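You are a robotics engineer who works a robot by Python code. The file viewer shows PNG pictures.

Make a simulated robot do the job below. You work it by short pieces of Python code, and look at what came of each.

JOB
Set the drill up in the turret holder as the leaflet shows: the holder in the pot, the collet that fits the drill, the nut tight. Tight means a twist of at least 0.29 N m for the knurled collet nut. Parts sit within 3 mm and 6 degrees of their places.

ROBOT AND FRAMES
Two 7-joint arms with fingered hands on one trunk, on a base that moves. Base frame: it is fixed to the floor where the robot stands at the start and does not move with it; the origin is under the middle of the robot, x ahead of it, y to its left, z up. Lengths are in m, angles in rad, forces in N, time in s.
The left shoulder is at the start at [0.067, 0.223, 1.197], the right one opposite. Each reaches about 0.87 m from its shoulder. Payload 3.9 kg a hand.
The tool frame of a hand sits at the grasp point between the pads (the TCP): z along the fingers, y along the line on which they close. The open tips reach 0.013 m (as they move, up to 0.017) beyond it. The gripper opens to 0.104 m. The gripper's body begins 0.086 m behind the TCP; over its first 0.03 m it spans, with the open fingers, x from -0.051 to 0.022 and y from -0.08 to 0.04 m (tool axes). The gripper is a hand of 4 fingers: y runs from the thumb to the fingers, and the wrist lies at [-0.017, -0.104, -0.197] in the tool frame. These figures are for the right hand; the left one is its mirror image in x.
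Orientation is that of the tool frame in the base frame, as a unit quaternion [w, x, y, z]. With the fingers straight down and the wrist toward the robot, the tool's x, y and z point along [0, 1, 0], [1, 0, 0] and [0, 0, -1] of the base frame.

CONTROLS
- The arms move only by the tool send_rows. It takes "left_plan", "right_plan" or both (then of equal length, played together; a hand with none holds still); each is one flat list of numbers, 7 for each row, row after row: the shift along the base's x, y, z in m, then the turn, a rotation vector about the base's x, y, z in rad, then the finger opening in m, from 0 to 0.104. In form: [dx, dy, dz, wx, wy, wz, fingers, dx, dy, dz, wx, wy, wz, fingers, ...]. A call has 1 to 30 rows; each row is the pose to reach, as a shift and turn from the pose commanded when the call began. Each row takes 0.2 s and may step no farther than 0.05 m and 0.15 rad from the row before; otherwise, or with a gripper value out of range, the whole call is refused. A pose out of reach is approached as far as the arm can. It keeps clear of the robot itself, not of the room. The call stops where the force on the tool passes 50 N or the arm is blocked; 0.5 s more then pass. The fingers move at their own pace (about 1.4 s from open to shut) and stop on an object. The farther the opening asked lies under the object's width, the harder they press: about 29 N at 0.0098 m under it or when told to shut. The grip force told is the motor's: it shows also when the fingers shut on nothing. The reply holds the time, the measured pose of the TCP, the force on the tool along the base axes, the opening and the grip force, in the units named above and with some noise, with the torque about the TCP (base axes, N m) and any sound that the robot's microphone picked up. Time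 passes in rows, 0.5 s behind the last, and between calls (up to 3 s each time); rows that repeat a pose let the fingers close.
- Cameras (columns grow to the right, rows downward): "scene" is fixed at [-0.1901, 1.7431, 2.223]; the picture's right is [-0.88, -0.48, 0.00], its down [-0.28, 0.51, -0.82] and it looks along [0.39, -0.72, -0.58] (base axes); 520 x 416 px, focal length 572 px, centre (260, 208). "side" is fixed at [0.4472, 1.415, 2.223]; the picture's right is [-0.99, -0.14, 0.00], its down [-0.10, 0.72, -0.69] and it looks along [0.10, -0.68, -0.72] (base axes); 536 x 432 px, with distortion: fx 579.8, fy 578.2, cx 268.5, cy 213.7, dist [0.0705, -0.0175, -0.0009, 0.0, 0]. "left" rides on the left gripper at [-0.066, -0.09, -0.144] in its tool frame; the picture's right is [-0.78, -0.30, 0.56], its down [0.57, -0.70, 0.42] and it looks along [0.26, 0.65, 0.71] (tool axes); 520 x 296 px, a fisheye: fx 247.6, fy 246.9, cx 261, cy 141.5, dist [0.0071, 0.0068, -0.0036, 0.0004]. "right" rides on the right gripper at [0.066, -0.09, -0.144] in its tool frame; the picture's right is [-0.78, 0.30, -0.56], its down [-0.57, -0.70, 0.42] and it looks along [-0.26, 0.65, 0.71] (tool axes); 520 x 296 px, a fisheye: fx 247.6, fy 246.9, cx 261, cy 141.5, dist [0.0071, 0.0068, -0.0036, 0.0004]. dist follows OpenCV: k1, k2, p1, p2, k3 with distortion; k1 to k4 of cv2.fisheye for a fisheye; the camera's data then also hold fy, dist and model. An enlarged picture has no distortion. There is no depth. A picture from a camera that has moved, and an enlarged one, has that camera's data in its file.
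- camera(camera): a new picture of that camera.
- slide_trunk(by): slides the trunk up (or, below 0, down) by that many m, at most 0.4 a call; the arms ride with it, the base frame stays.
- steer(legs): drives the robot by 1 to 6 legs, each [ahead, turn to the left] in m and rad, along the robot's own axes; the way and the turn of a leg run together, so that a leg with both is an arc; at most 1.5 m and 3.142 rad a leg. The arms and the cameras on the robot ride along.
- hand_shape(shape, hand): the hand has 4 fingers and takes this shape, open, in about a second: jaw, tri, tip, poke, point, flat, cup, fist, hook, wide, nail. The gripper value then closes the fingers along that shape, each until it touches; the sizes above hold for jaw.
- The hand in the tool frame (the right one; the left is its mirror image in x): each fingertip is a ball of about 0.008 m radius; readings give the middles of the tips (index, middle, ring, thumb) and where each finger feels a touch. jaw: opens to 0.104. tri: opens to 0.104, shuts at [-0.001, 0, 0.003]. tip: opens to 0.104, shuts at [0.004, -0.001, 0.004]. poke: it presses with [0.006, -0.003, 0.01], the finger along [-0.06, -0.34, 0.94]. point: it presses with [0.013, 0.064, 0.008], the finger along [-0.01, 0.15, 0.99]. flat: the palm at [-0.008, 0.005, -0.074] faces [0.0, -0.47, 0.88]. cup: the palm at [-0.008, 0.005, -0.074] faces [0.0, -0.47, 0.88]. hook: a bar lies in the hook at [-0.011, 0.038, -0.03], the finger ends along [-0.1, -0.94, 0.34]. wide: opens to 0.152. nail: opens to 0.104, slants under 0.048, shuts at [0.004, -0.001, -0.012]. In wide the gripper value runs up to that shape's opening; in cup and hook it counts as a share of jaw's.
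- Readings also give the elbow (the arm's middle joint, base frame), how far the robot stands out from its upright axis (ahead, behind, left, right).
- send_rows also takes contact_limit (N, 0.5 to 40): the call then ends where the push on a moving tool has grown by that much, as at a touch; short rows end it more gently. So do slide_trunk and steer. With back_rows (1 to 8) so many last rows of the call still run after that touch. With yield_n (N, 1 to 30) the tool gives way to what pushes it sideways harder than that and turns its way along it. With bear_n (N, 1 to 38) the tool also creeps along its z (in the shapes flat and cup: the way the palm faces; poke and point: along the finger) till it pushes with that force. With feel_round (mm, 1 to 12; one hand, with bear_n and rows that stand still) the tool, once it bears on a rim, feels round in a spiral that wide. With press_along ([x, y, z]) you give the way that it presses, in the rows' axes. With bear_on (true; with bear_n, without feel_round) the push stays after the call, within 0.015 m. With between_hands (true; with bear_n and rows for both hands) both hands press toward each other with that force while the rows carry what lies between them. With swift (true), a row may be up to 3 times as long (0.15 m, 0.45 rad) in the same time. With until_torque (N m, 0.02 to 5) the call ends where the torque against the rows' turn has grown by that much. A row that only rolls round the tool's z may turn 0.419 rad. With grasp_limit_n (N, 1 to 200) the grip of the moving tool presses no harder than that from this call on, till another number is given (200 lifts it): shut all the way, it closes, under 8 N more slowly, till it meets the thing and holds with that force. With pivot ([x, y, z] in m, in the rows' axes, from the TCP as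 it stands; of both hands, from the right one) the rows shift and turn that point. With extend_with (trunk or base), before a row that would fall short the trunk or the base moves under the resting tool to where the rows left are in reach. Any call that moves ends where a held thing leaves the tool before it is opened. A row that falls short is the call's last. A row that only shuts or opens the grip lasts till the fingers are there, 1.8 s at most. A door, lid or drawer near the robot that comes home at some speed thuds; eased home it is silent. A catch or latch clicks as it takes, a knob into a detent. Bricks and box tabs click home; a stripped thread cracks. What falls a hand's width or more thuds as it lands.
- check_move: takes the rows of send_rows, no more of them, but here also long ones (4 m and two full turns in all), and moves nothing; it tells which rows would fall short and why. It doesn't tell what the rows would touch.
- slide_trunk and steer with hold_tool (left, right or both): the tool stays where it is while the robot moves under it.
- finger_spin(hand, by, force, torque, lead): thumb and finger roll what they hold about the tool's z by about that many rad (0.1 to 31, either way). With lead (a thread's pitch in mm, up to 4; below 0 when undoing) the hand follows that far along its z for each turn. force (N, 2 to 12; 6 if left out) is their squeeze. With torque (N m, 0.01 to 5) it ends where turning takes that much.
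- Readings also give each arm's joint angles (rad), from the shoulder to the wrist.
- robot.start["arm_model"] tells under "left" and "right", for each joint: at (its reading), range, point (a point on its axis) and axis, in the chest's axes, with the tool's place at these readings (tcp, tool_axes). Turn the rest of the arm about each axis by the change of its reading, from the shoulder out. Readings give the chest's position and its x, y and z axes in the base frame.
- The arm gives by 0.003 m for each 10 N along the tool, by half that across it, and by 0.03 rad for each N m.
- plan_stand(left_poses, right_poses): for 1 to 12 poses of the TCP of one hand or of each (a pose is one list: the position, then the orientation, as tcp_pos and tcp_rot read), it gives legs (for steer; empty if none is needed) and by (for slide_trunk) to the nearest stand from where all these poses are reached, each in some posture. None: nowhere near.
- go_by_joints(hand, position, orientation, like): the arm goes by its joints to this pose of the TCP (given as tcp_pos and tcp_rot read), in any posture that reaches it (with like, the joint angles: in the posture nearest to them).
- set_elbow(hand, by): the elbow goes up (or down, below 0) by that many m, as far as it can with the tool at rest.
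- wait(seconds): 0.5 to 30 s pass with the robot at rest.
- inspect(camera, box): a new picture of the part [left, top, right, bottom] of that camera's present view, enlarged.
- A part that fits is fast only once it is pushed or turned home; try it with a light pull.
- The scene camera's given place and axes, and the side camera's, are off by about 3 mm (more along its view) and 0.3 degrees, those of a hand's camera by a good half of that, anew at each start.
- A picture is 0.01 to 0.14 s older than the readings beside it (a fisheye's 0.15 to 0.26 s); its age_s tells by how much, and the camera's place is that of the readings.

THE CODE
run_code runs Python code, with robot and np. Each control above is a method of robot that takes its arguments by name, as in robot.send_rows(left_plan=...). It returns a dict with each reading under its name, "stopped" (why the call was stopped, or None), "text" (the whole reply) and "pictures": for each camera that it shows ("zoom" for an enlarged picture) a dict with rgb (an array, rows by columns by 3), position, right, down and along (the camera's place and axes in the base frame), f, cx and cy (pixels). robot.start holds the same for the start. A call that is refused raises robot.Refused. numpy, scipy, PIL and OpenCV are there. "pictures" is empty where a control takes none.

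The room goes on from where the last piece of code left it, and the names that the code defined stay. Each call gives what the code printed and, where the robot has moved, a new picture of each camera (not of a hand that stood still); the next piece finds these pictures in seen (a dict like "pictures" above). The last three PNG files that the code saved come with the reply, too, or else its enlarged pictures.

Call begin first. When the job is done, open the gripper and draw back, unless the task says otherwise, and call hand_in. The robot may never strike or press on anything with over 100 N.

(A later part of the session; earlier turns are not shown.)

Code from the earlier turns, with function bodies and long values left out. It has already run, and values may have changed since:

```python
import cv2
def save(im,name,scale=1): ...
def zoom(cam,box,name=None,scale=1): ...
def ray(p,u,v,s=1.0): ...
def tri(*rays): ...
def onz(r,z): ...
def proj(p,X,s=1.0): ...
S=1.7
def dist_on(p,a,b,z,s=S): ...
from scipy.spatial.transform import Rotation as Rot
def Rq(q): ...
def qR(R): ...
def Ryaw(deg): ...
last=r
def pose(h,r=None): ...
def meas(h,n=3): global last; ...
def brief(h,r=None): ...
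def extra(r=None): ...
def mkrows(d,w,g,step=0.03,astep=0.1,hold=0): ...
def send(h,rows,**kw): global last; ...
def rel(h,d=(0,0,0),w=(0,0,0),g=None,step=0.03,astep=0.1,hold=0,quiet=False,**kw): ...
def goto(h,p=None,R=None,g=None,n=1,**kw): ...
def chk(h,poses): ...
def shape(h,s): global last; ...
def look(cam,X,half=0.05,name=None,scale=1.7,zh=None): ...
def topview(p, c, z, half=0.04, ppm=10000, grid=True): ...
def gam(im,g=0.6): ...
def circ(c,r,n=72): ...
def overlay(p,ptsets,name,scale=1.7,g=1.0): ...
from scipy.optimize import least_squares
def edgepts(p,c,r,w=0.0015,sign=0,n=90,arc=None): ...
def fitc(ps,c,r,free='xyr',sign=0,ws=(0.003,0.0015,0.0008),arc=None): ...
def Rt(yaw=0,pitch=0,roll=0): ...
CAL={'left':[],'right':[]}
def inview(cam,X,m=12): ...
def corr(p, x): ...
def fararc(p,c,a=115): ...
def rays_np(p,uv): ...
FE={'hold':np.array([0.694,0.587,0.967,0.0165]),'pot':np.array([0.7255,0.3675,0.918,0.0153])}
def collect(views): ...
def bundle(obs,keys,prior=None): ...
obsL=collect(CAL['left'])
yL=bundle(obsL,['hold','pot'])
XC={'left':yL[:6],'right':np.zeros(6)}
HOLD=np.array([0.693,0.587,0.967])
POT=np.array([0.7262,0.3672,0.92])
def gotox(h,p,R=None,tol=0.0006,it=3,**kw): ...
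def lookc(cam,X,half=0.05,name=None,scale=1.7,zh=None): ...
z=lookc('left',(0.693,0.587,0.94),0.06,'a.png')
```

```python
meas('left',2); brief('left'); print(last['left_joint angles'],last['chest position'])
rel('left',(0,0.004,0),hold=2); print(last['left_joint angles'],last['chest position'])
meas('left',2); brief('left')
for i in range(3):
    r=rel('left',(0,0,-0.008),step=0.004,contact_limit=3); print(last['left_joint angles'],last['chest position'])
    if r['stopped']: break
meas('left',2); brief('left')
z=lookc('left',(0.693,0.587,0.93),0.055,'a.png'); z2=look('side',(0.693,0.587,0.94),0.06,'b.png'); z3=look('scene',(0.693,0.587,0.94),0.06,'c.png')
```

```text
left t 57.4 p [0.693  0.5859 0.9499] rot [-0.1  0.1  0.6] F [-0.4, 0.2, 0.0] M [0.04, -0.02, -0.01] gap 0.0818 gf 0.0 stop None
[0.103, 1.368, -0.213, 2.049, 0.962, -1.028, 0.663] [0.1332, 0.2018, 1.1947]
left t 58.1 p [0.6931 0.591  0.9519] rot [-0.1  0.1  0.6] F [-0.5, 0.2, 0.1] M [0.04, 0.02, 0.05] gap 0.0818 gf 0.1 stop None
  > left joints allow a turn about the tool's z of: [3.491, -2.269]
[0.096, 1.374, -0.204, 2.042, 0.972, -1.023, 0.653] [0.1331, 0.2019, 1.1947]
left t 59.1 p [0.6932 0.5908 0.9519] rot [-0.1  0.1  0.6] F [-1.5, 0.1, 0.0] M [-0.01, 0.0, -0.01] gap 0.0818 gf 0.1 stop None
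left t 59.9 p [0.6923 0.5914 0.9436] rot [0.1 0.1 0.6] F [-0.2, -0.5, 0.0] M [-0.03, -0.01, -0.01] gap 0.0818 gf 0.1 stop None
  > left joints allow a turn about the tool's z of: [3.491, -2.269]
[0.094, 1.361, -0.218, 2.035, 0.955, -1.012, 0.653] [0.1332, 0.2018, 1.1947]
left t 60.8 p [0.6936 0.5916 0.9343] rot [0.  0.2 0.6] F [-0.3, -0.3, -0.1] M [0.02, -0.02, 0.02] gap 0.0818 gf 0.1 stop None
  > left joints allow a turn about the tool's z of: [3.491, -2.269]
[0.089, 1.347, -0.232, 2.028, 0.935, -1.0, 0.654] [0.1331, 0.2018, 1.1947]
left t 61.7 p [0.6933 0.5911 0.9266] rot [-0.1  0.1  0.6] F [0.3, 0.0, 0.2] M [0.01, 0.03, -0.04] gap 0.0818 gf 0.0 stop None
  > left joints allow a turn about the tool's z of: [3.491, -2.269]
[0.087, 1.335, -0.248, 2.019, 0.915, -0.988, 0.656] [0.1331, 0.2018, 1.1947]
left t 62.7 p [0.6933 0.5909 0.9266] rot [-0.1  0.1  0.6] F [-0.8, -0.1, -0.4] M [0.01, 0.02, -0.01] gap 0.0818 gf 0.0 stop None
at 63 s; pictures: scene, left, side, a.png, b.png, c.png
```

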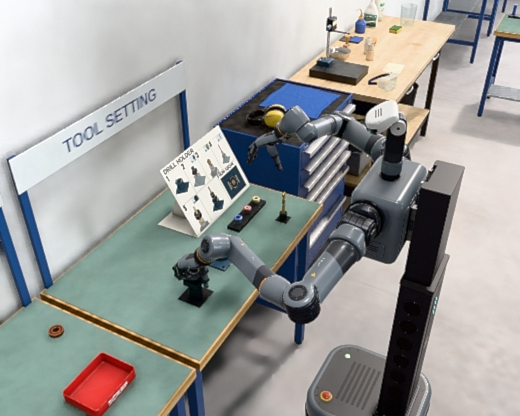

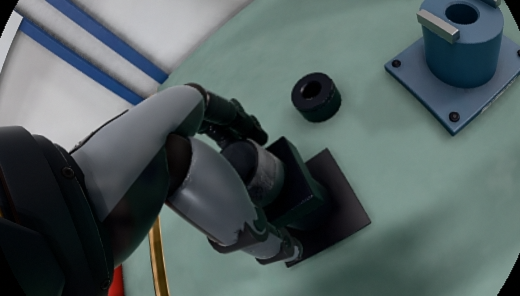

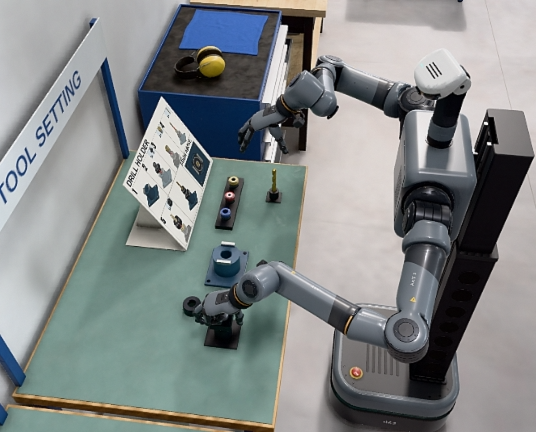

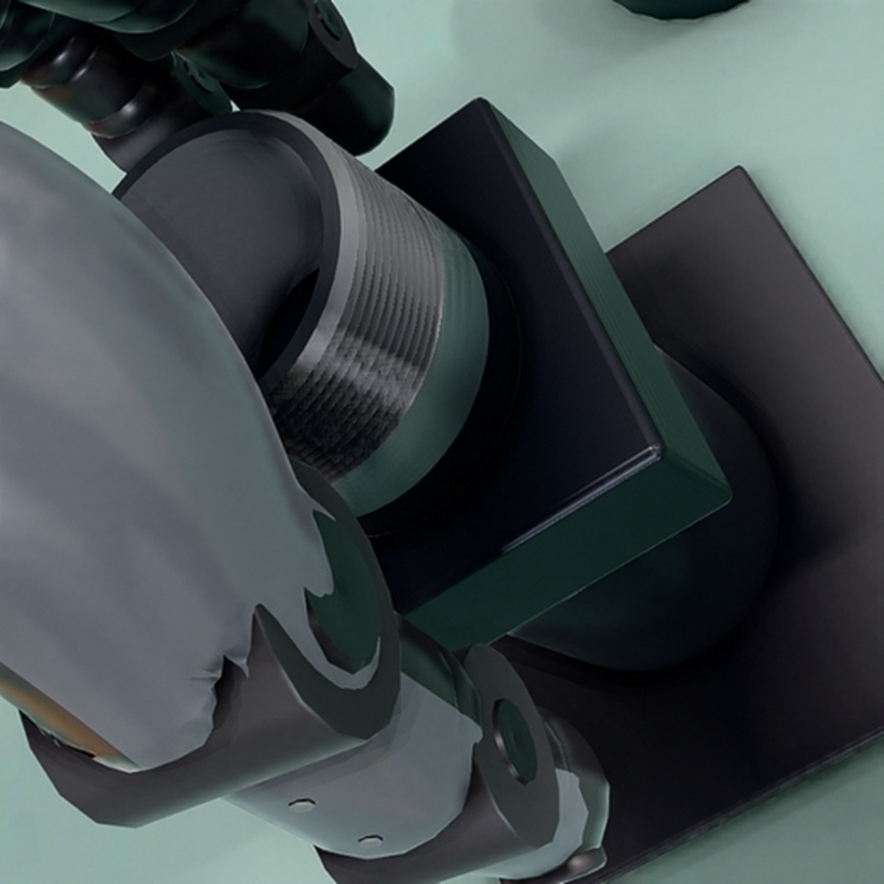

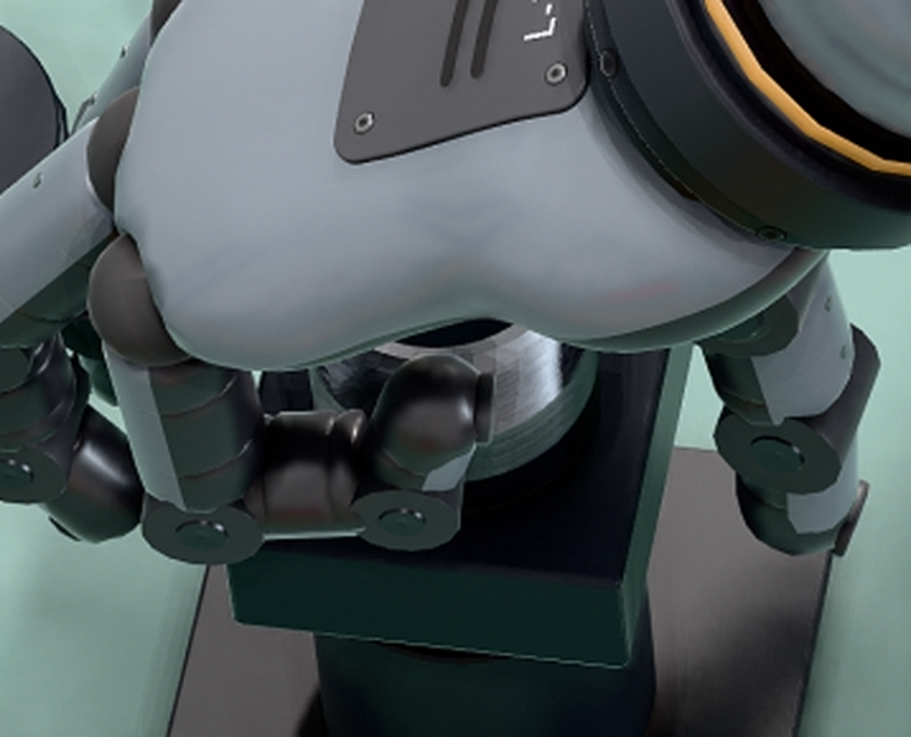

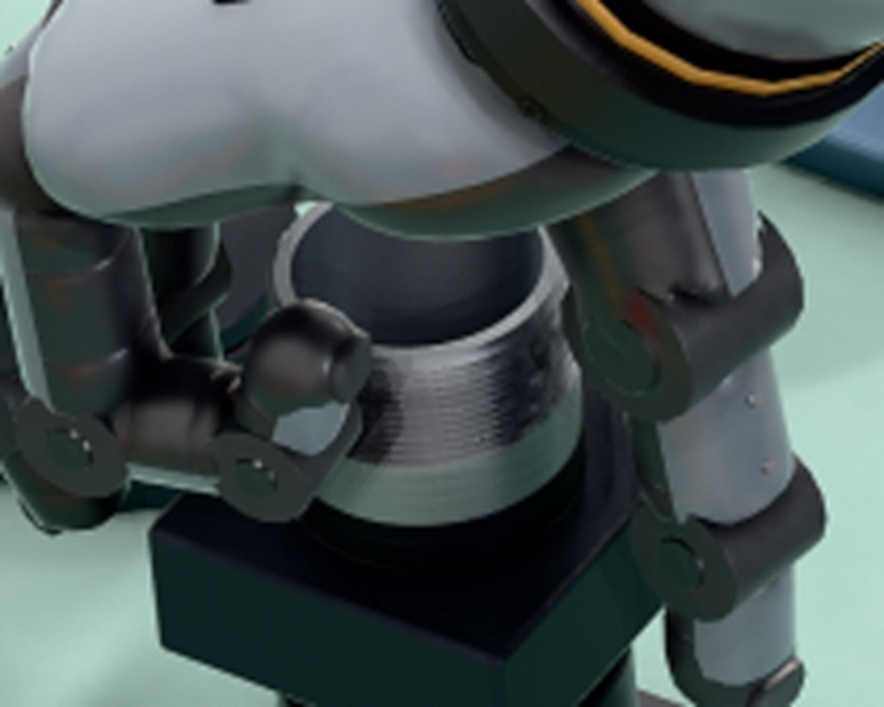

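```python
print(onz(ray(z,481,97,S),0.93),onz(ray(z,661,451,S),0.93),onz(ray(z,731,499,S),0.91))
rel('left',(0,-0.001,0),g=0.062,hold=2)
rel('left',g=0.03,hold=4); print(last['left_fingertips'])
print([l for l in last['text'].split('\n') if l.startswith('left')])
meas('left',2); print(meas.F,meas.M)
pg,Rg=pose('left')
r=rel('left',(0,0,0.012),step=0.003,hold=3); print(last['left_mean force'],last['left_fingertips'])
z=lookc('left',(0.693,0.587,0.94),0.055,'a.png'); z2=look('side',(0.693,0.587,0.94),0.06,'b.png')
```

```text
[0.7207 0.5597 0.93  ] [0.6661 0.5589 0.93  ] [0.6657 0.5589 0.91  ]
left t 64.3 p [0.6935 0.5901 0.9253] rot [-0.1  0.1  0.6] F [0.1, -0.2, -0.7] M [0.0, 0.03, 0.0] gap 0.0643 gf 0.1 stop None
  > left joints allow a turn about the tool's z of: [3.491, -2.269]
left t 66.8 p [0.6931 0.5899 0.9249] rot [-0.2  0.2  0.6] F [-0.6, -1.0, 0.5] M [0.01, 0.03, -0.01] gap 0.0439 gf 28.9 stop None
  > left joints allow a turn about the tool's z of: [3.491, -2.269]
[[-0.01, 0.0321, 0.0042], [0.0113, 0.0312, 0.0037], [0.0292, -0.0053, -0.0635], [-0.0002, -0.0344, 0.0028]]
['left_tcp_pos: [0.6931, 0.5899, 0.9249]', 'left_tcp_rot: [0.0, 0.703, 0.711, -0.002]', 'left_wrist_force: [-0.6, -1.0, 0.5]', 'left_mean force: [0.42, 0.01, 0.0]', 'left_moment: [0.01, 0.03, -0.01]', 'left_finger_gap: 0.0439', 'left_grip_force: 28.9', 'left_shape: tri', 'left_fingertips: [[-0.01, 0.0321, 0.0042], [0.0113, 0.0312, 0.0037], [0.0292, -0.0053, -0.0635], [-0.0002, -0.0344, 0.0028]]', 'left_touch: [[-0.0101, 0.0268, 0.0041], [0.0108, 0.0269, 0.0042], -, [0.0005, -0.03, 0.003]]', 'left_joint angles: [0.093, 1.332, -0.251, 2.019, 0.915, -0.993, 0.656]', 'left_elbow: [0.2527, 0.7024, 1.1216]', "left joints allow a turn about the tool's z of: [3.491, -2.269]"]
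[-1.   -0.95 -0.1 ] [0.005 0.05  0.01 ]
left t 70.1 p [0.6918 0.5895 0.9388] rot [-0.1  0.1  0.7] F [0.4, -0.1, -10.7] M [0.03, 0.0, -0.03] gap 0.0435 gf 28.9 stop None
  > left joints allow a turn about the tool's z of: [3.491, -2.269]
[0.14, 0.08, -10.07] [[-0.01, 0.0321, 0.0042], [0.0113, 0.0312, 0.0037], [0.0292, -0.0053, -0.0635], [-0.0002, -0.0344, 0.0028]]
at 70 s; pictures: scene, left, side, a.png, b.png
```

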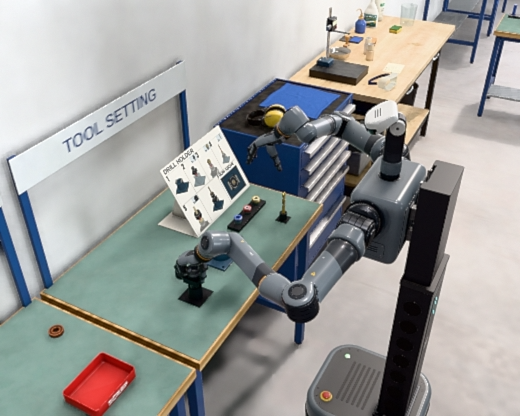

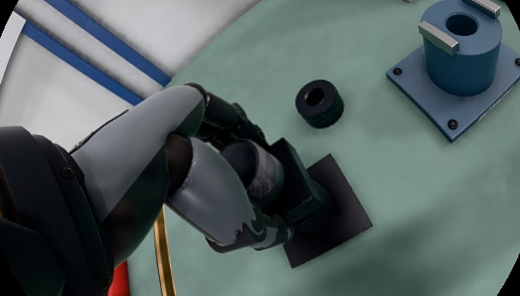

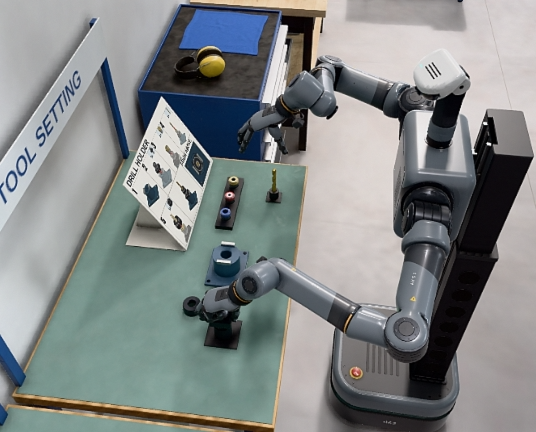

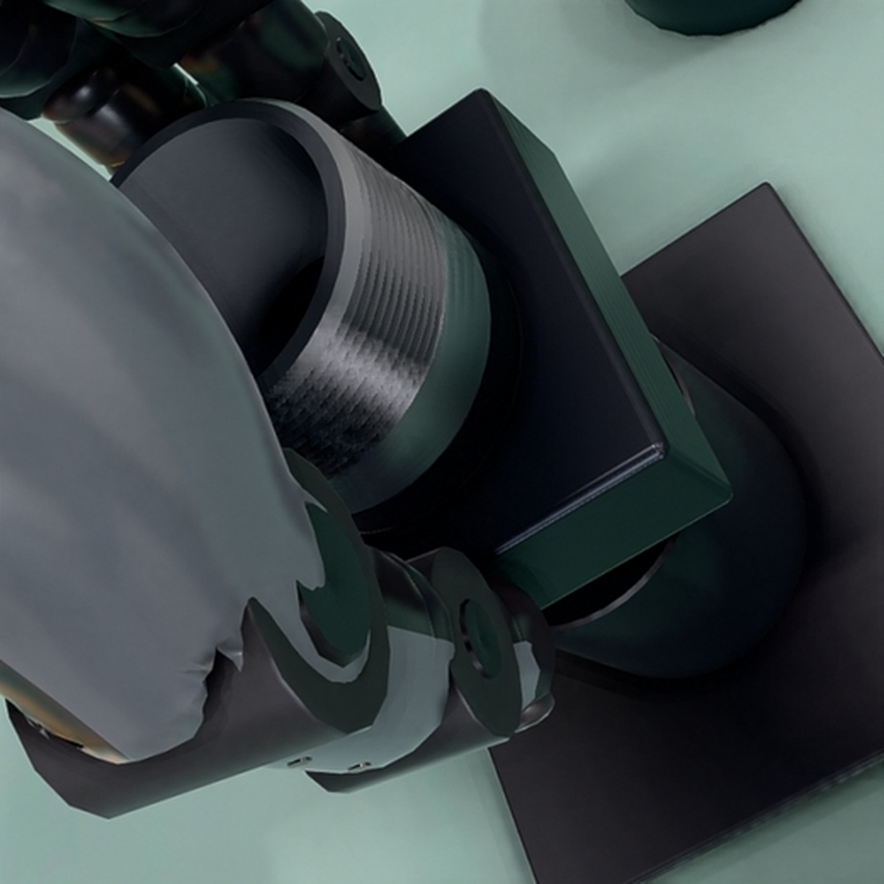

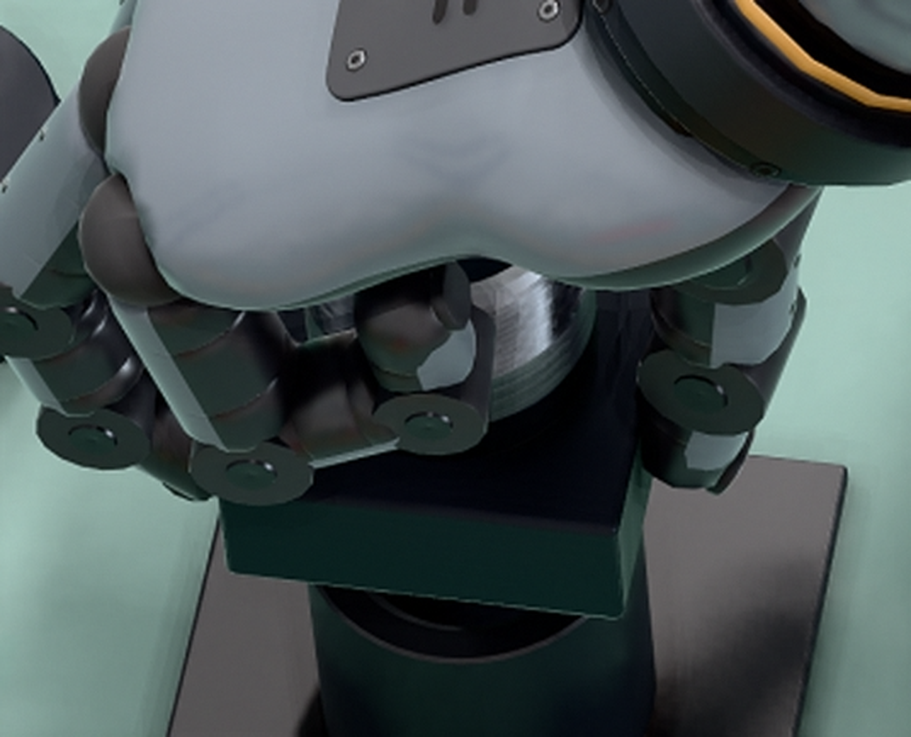

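```python
r=rel('left',(0,0,0.085),step=0.005,hold=2,contact_limit=8); print(last['left_mean force'],last['left_fingertips'])
z=lookc('left',pose('left')[0]-[0,0,0.01],0.06,'a.png'); z2=look('side',pose('left')[0]-[0,0,0.03],0.08,'b.png'); z3=look('scene',pose('left')[0]-[0,0,0.03],0.08,'c.png')
```

```text
left t 74.4 p [0.6921 0.5906 1.0225] rot [-0.1  0.1  0.6] F [0.2, 0.2, -9.7] M [0.03, 0.0, 0.0] gap 0.0434 gf 28.8 stop None
  > left joints allow a turn about the tool's z of: [3.316, -2.443]
[0.17, -0.02, -10.07] [[-0.01, 0.0321, 0.0042], [0.0113, 0.0312, 0.0037], [0.0303, -0.0036, -0.0647], [-0.001, -0.0341, 0.0027]]
at 74 s; pictures: scene, left, side, a.png, b.png, c.png
```

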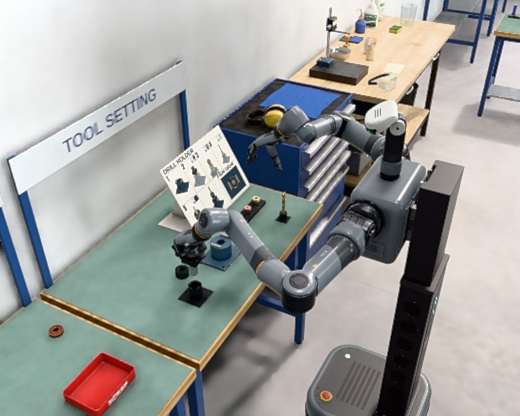

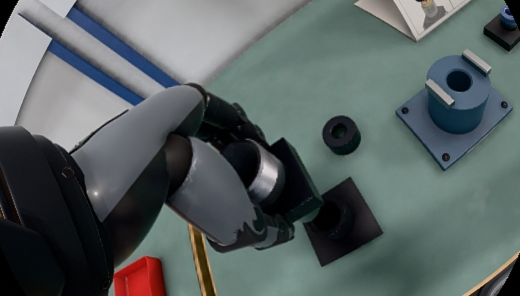

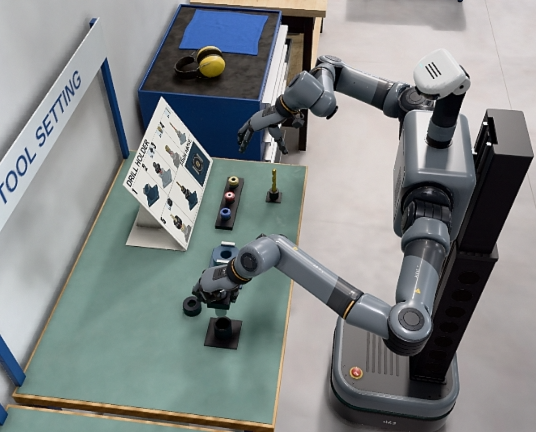

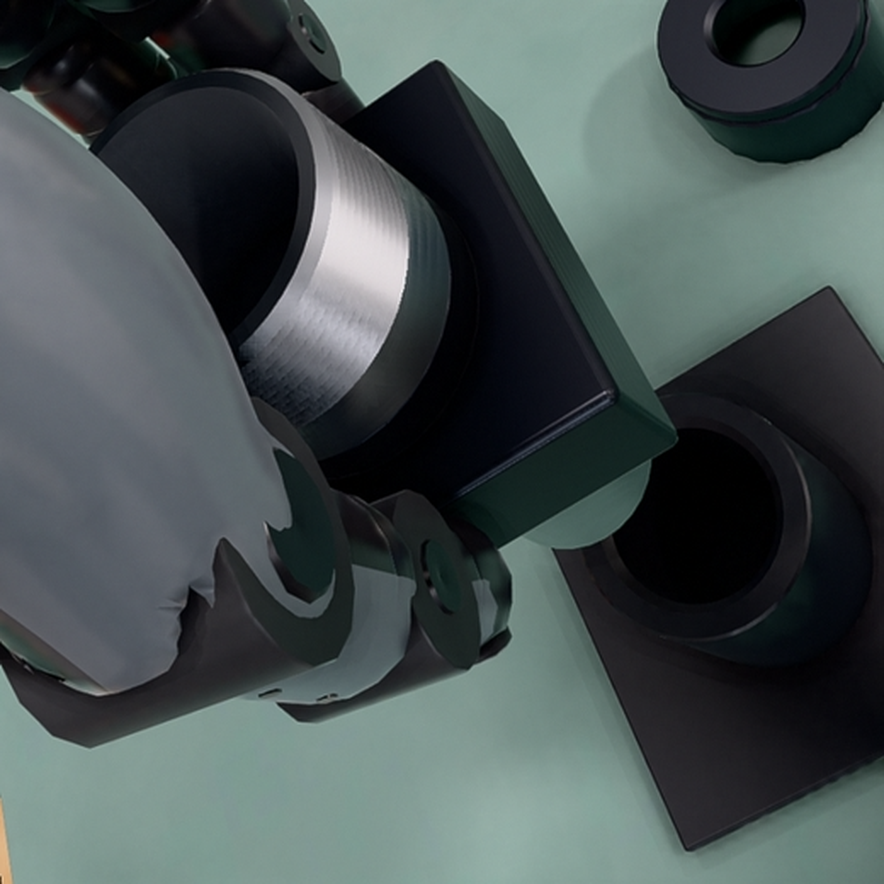

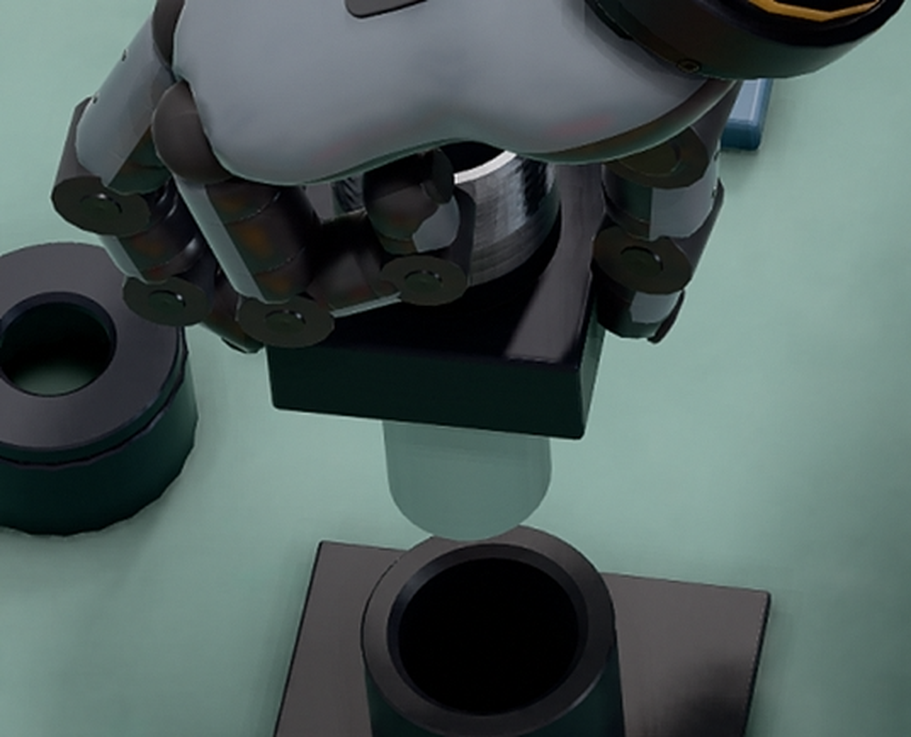

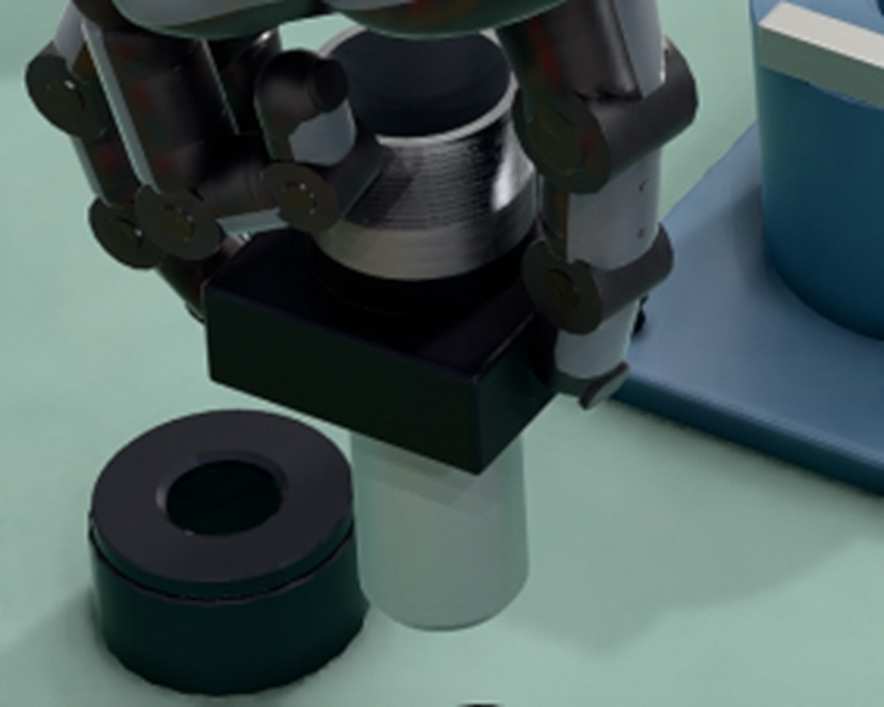

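```python
goto('right',(0.63,0.12,1.08),Rt(15,-30),hold=1)
r=goto('left',(0.7263,0.3705,1.022),Ryaw(0.6),step=0.012,hold=2)
pl=pose('left')[0]
z=lookc('left',POT+[0,0,0.02],0.06,'a.png'); z2=look('side',POT+[0,0,0.03],0.06,'b.png'); z3=look('right',POT+[0,0,0.04],0.06,'c.png',zh=0.07)
```

```text
right t 77.6 p [0.6316 0.1172 1.0787] rot [  4.  -29.8  14.8] F [0.4, 0.7, 0.6] M [0.01, -0.01, -0.01] gap 0.1037 gf 0.0 stop None
  > right joints allow a turn about the tool's z of: [0.524, -0.175]
left t 82.5 p [0.7264 0.3692 1.0216] rot [-0.1  0.1  0.7] F [1.0, 0.5, -10.4] M [0.03, -0.02, 0.0] gap 0.0432 gf 28.9 stop None
  > left joints allow a turn about the tool's z of: [3.84, -2.443]
at 83 s; pictures: scene, right, left, side, a.png, b.png, c.png
```

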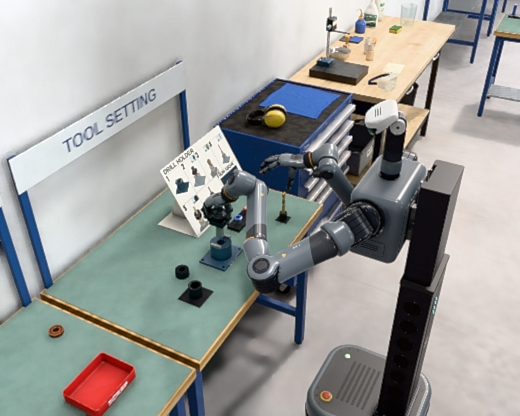

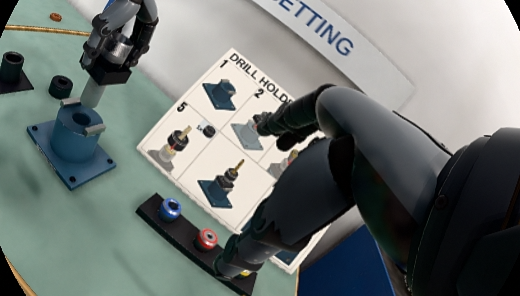

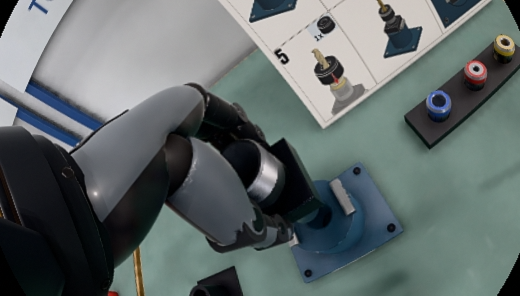

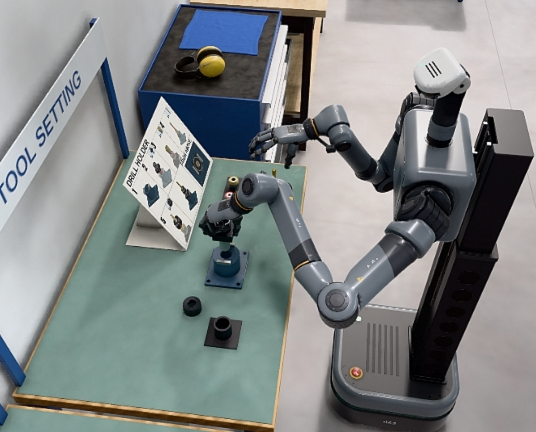

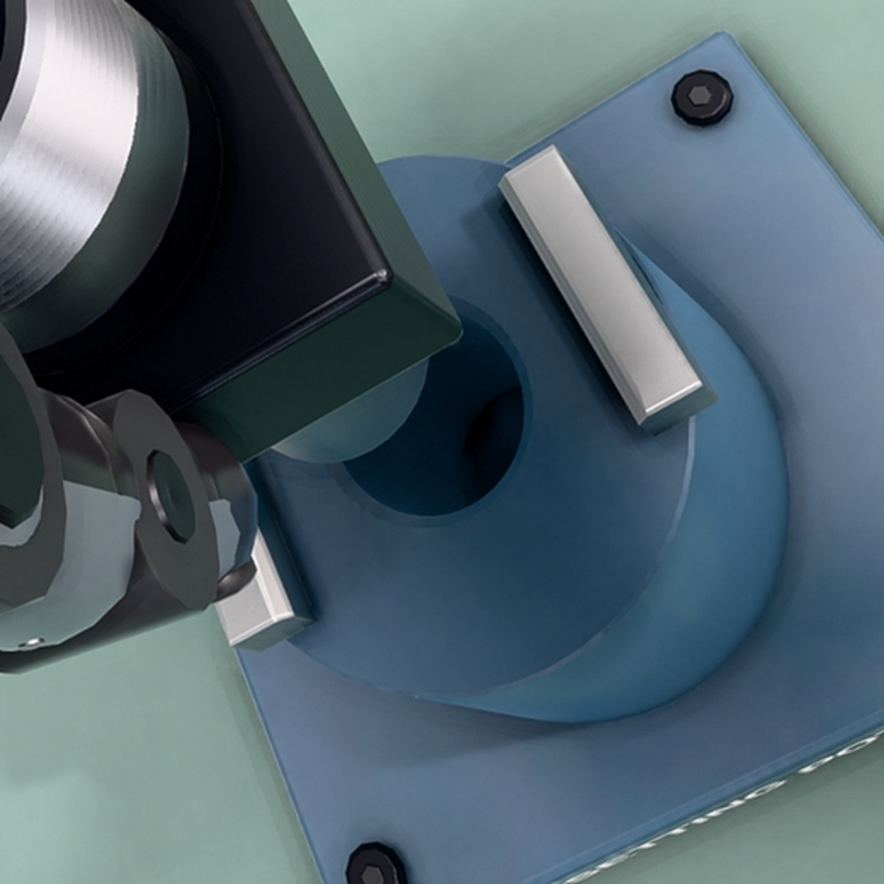

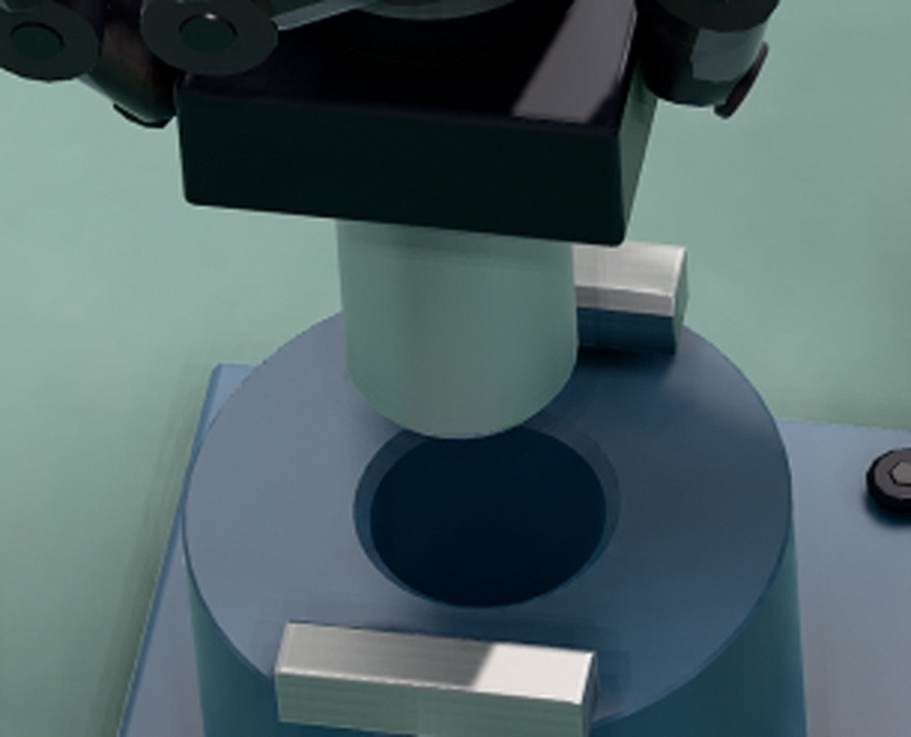

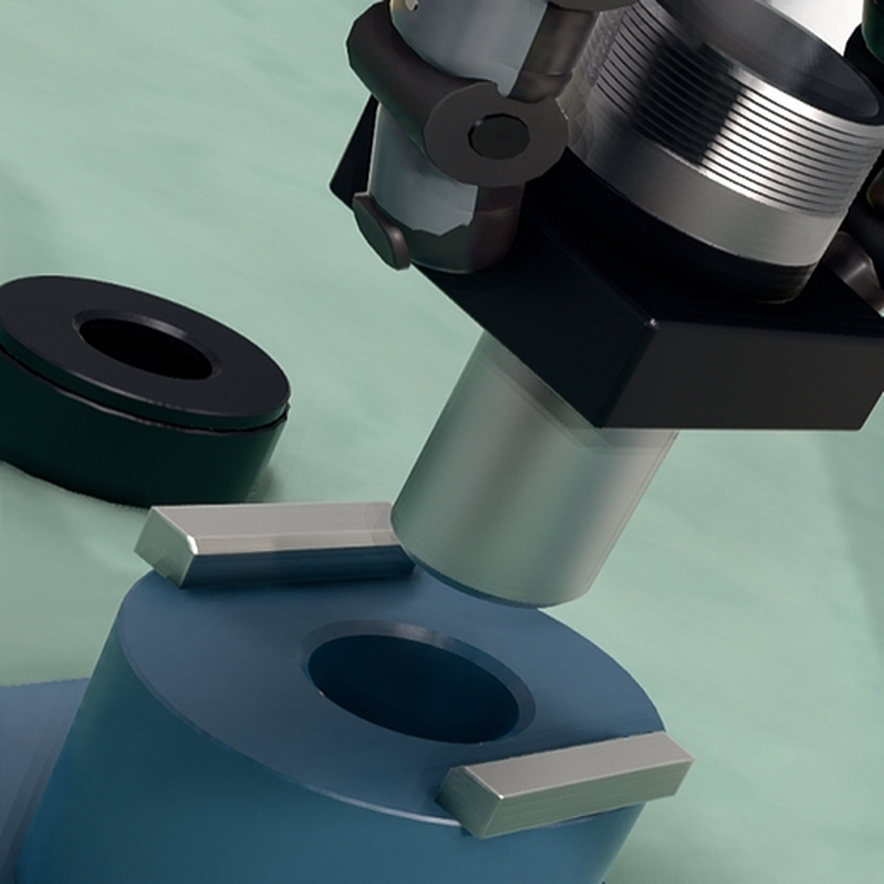

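```python
def sideview(p,c,z0,z1,half=0.03,ppm=8000):
    a=np.array(c[:2])-p['position'][:2]; a/=np.linalg.norm(a); t=np.array([a[1],-a[0]])  # image right
    s=(np.arange(int(2*half*ppm))+.5)/ppm-half; zz=z1-(np.arange(int((z1-z0)*ppm))+.5)/ppm
    Sg,Zg=np.meshgrid(s,zz)
    uv=proj(p,np.c_[c[0]+Sg.ravel()*t[0],c[1]+Sg.ravel()*t[1],Zg.ravel()]).astype(np.float32)-.5
    im=cv2.remap(p['rgb'],uv[:,0].reshape(Sg.shape),uv[:,1].reshape(Sg.shape),cv2.INTER_CUBIC)
    return im,t
def svs(ps,c,z0,z1,marks=(),half=0.03,ppm=8000,name='a.png',g=0.8):
    ims=[]
    for i,p in enumerate(ps):
        cc=c[i] if np.ndim(c)==2 else c
        im,t=sideview(p,cc,z0,z1,half,ppm); im=gam(im,g).copy(); print('view',i,'right=',t)
        H,W=im.shape[:2]
        for m in marks:
            for sg in (-1,1):
                u=int(round(W/2+sg*m*ppm-.5)); im[::6,u]=(255,0,0); im[1::6,u]=(255,0,0)
        for zt in np.arange(np.ceil(z0*100)/100,z1,0.01):
            v=int((z1-zt)*ppm)
            if 0<=v<H: im[v,:14]=(255,255,0); cv2.putText(im,'%.2f'%zt,(16,v+4),0,0.4,(255,255,0),1)
        ims.append(im)
    save(np.hstack(ims),name)
def potc(p):
    x,m,n=fitc(p,POT-[0,0,0.002],0.0154,free='xy',sign=1,arc=fararc(p,POT),ws=(0.004,0.002,0.001)); return x[:3],m
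print(potc(z),potc(z2),potc(z3))
PC={'left':potc(z)[0],'side':potc(z2)[0],'right':potc(z3)[0]}
r=rel('left',(0,0.001,-0.024),step=0.006,contact_limit=5,hold=1)
meas('left',1); brief('left')
z=lookc('left',POT+[0,0,0.02],0.05); z2=look('side',POT+[0,0,0.03],0.05); z3=look('right',POT+[0,0,0.03],0.04,zh=0.06)
svs([z2,z3],[PC['side'],PC['right']],0.90,0.99,marks=(0.015,),half=0.04)
```

```text
(array([0.724 , 0.3669, 0.918 ]), 0.155) (array([0.7245, 0.3671, 0.918 ]), 0.032) (array([0.7227, 0.3675, 0.918 ]), 0.045)
left t 83.9 p [0.7282 0.3707 0.9989] rot [-0.1  0.1  0.6] F [0.4, -0.4, -10.1] M [0.08, -0.05, 0.0] gap 0.0432 gf 29.4 stop None
  > left joints allow a turn about the tool's z of: [3.84, -1.92]
left t 84.4 p [0.7286 0.3708 0.9987] rot [-0.1  0.1  0.6] F [0.7, -0.1, -9.3] M [0.07, -0.02, 0.02] gap 0.0432 gf 29.4 stop None
view 0 right= [-0.9667 -0.2558]
view 1 right= [ 0.6627 -0.7489]
at 84 s; pictures: scene, left, side, a.png
```

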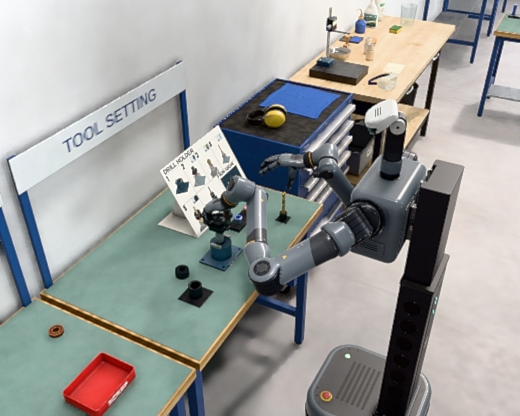

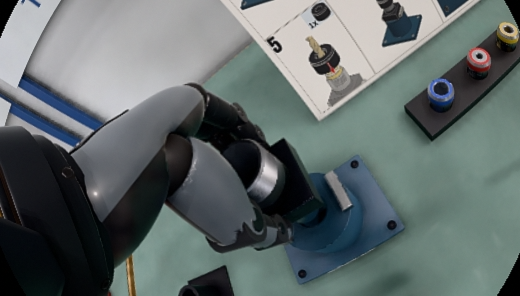

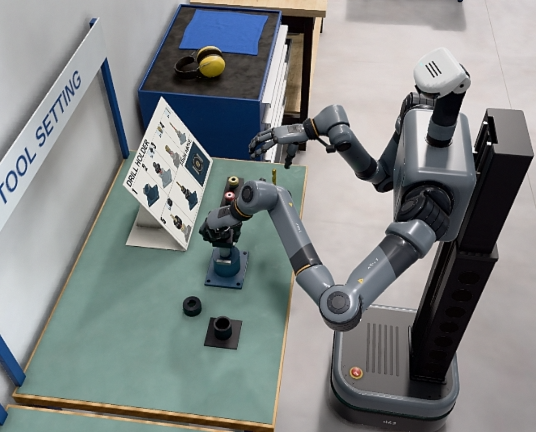

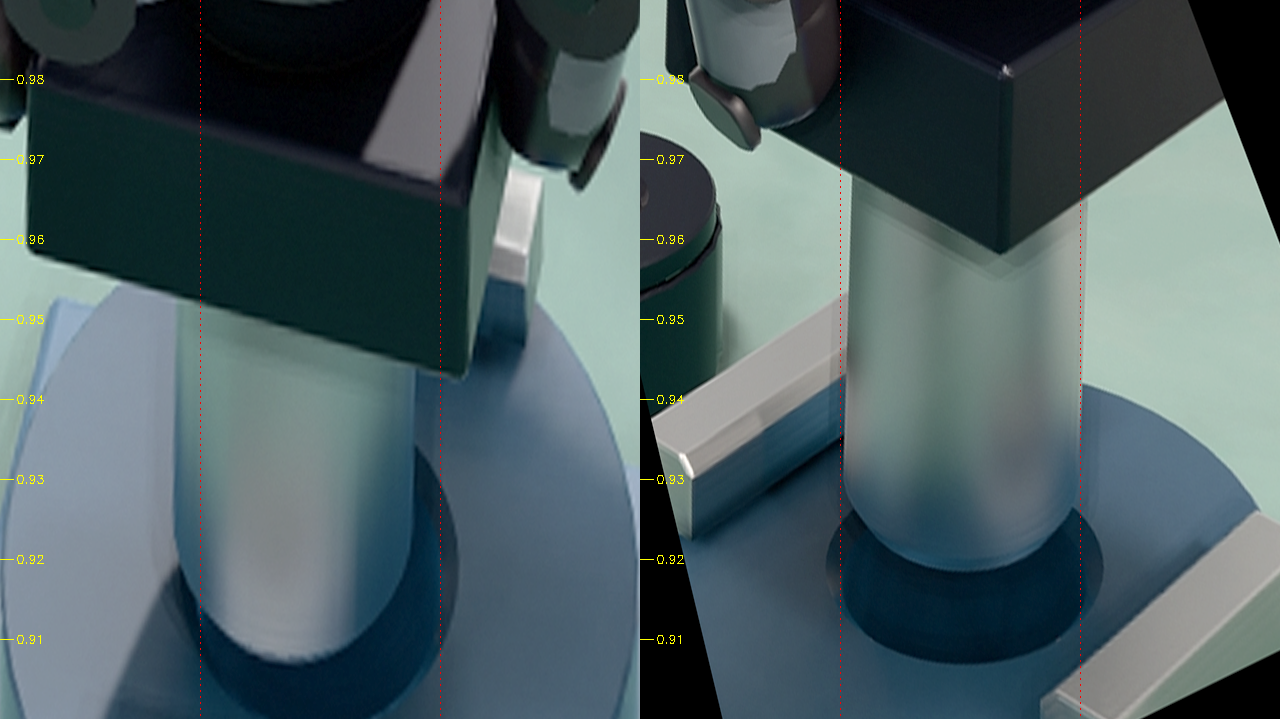

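```python
r=rel('left',(-0.0026,-0.0006,-0.003),w=(np.radians(-1.7),0,0),step=0.002,contact_limit=5,hold=2)
meas('left',1); brief('left')
z2=look('side',POT+[0,0,0.03],0.05); z3=look('right',POT+[0,0,0.03],0.04,zh=0.06)
svs([z2,z3],[PC['side'],PC['right']],0.90,0.99,marks=(0.015,),half=0.04)
```

```text
left t 85.6 p [0.7248 0.3703 0.9968] rot [-1.7 -0.1  0.6] F [-0.2, 0.6, -10.3] M [0.04, 0.01, -0.01] gap 0.0432 gf 29.1 stop None
  > left joints allow a turn about the tool's z of: [3.84, -1.92]
left t 86.1 p [0.7248 0.3703 0.9968] rot [-1.7 -0.1  0.8] F [0.5, -0.3, -10.4] M [0.05, -0.01, -0.01] gap 0.0432 gf 29.4 stop None
view 0 right= [-0.9667 -0.2558]
view 1 right= [ 0.6627 -0.7489]
at 86 s; pictures: scene, left, side, a.png
```

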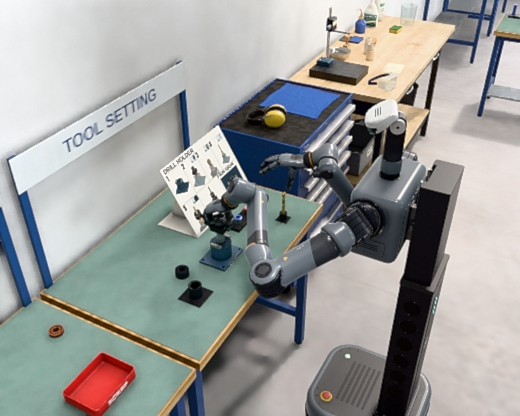

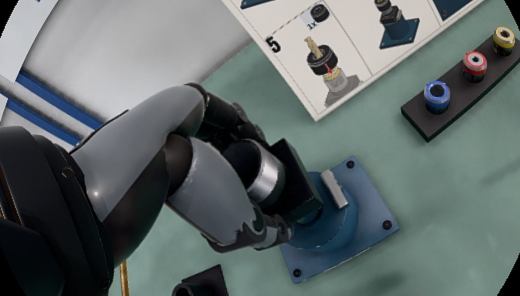

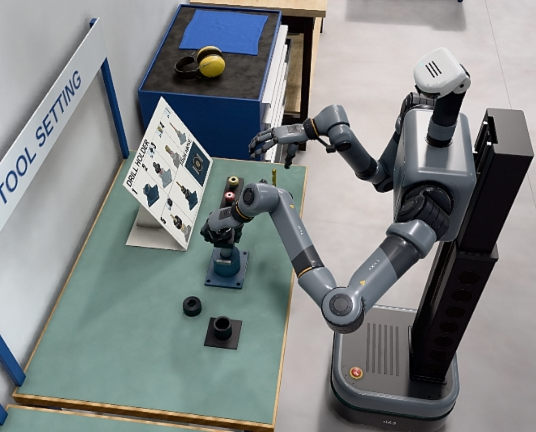

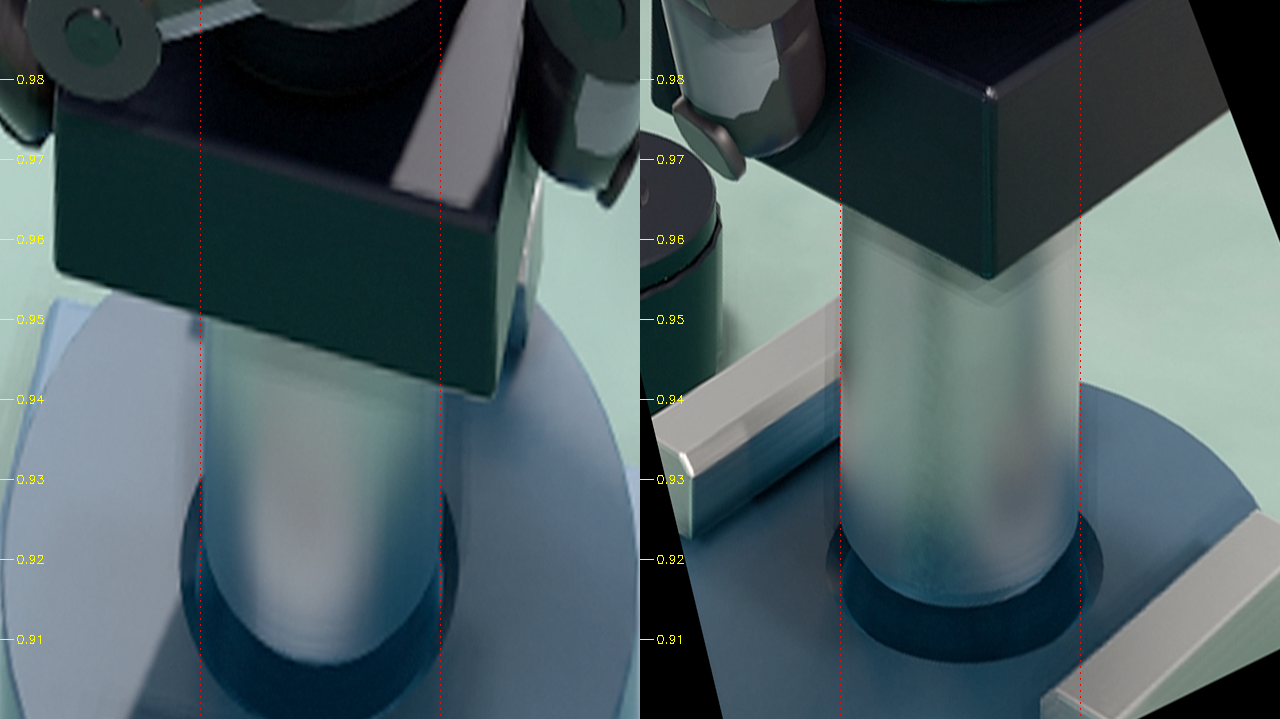

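```python
for d in [0.015,0.015,0.015]:
    r=rel('left',(0,0,-d),step=0.003,contact_limit=7)
    if r['stopped']: break
meas('left',1); brief('left'); print(last['left_mean force'])
z=lookc('left',POT+[0,0,0.02],0.05,'b.png'); z3=look('right',POT+[0,0,0.02],0.05,'c.png')
```

```text
left t 87.5 p [0.7246 0.3709 0.9806] rot [-1.7 -0.1  0.6] F [1.1, 0.2, -10.3] M [0.06, 0.01, -0.01] gap 0.0432 gf 28.9 stop None
  > left joints allow a turn about the tool's z of: [3.84, -1.92]
left t 88.8 p [0.7248 0.3704 0.9663] rot [-1.7  0.1  0.8] F [0.0, -0.1, -10.8] M [0.08, -0.02, -0.01] gap 0.0432 gf 28.9 stop None
  > left joints allow a turn about the tool's z of: [3.84, -1.92]
left t 90.6 p [0.7252 0.3707 0.9517] rot [-1.7 -0.1  0.6] F [0.1, 0.8, -9.5] M [0.02, -0.03, -0.01] gap 0.0432 gf 29.4 stop None
  > left joints allow a turn about the tool's z of: [3.84, -1.92]
left t 91.1 p [0.7252 0.3708 0.9517] rot [-1.7 -0.1  0.8] F [1.0, -0.6, -10.0] M [0.04, -0.04, 0.03] gap 0.0432 gf 29.0 stop None
[0.49, 0.07, -10.3]
at 91 s; pictures: scene, left, side, b.png, c.png
```

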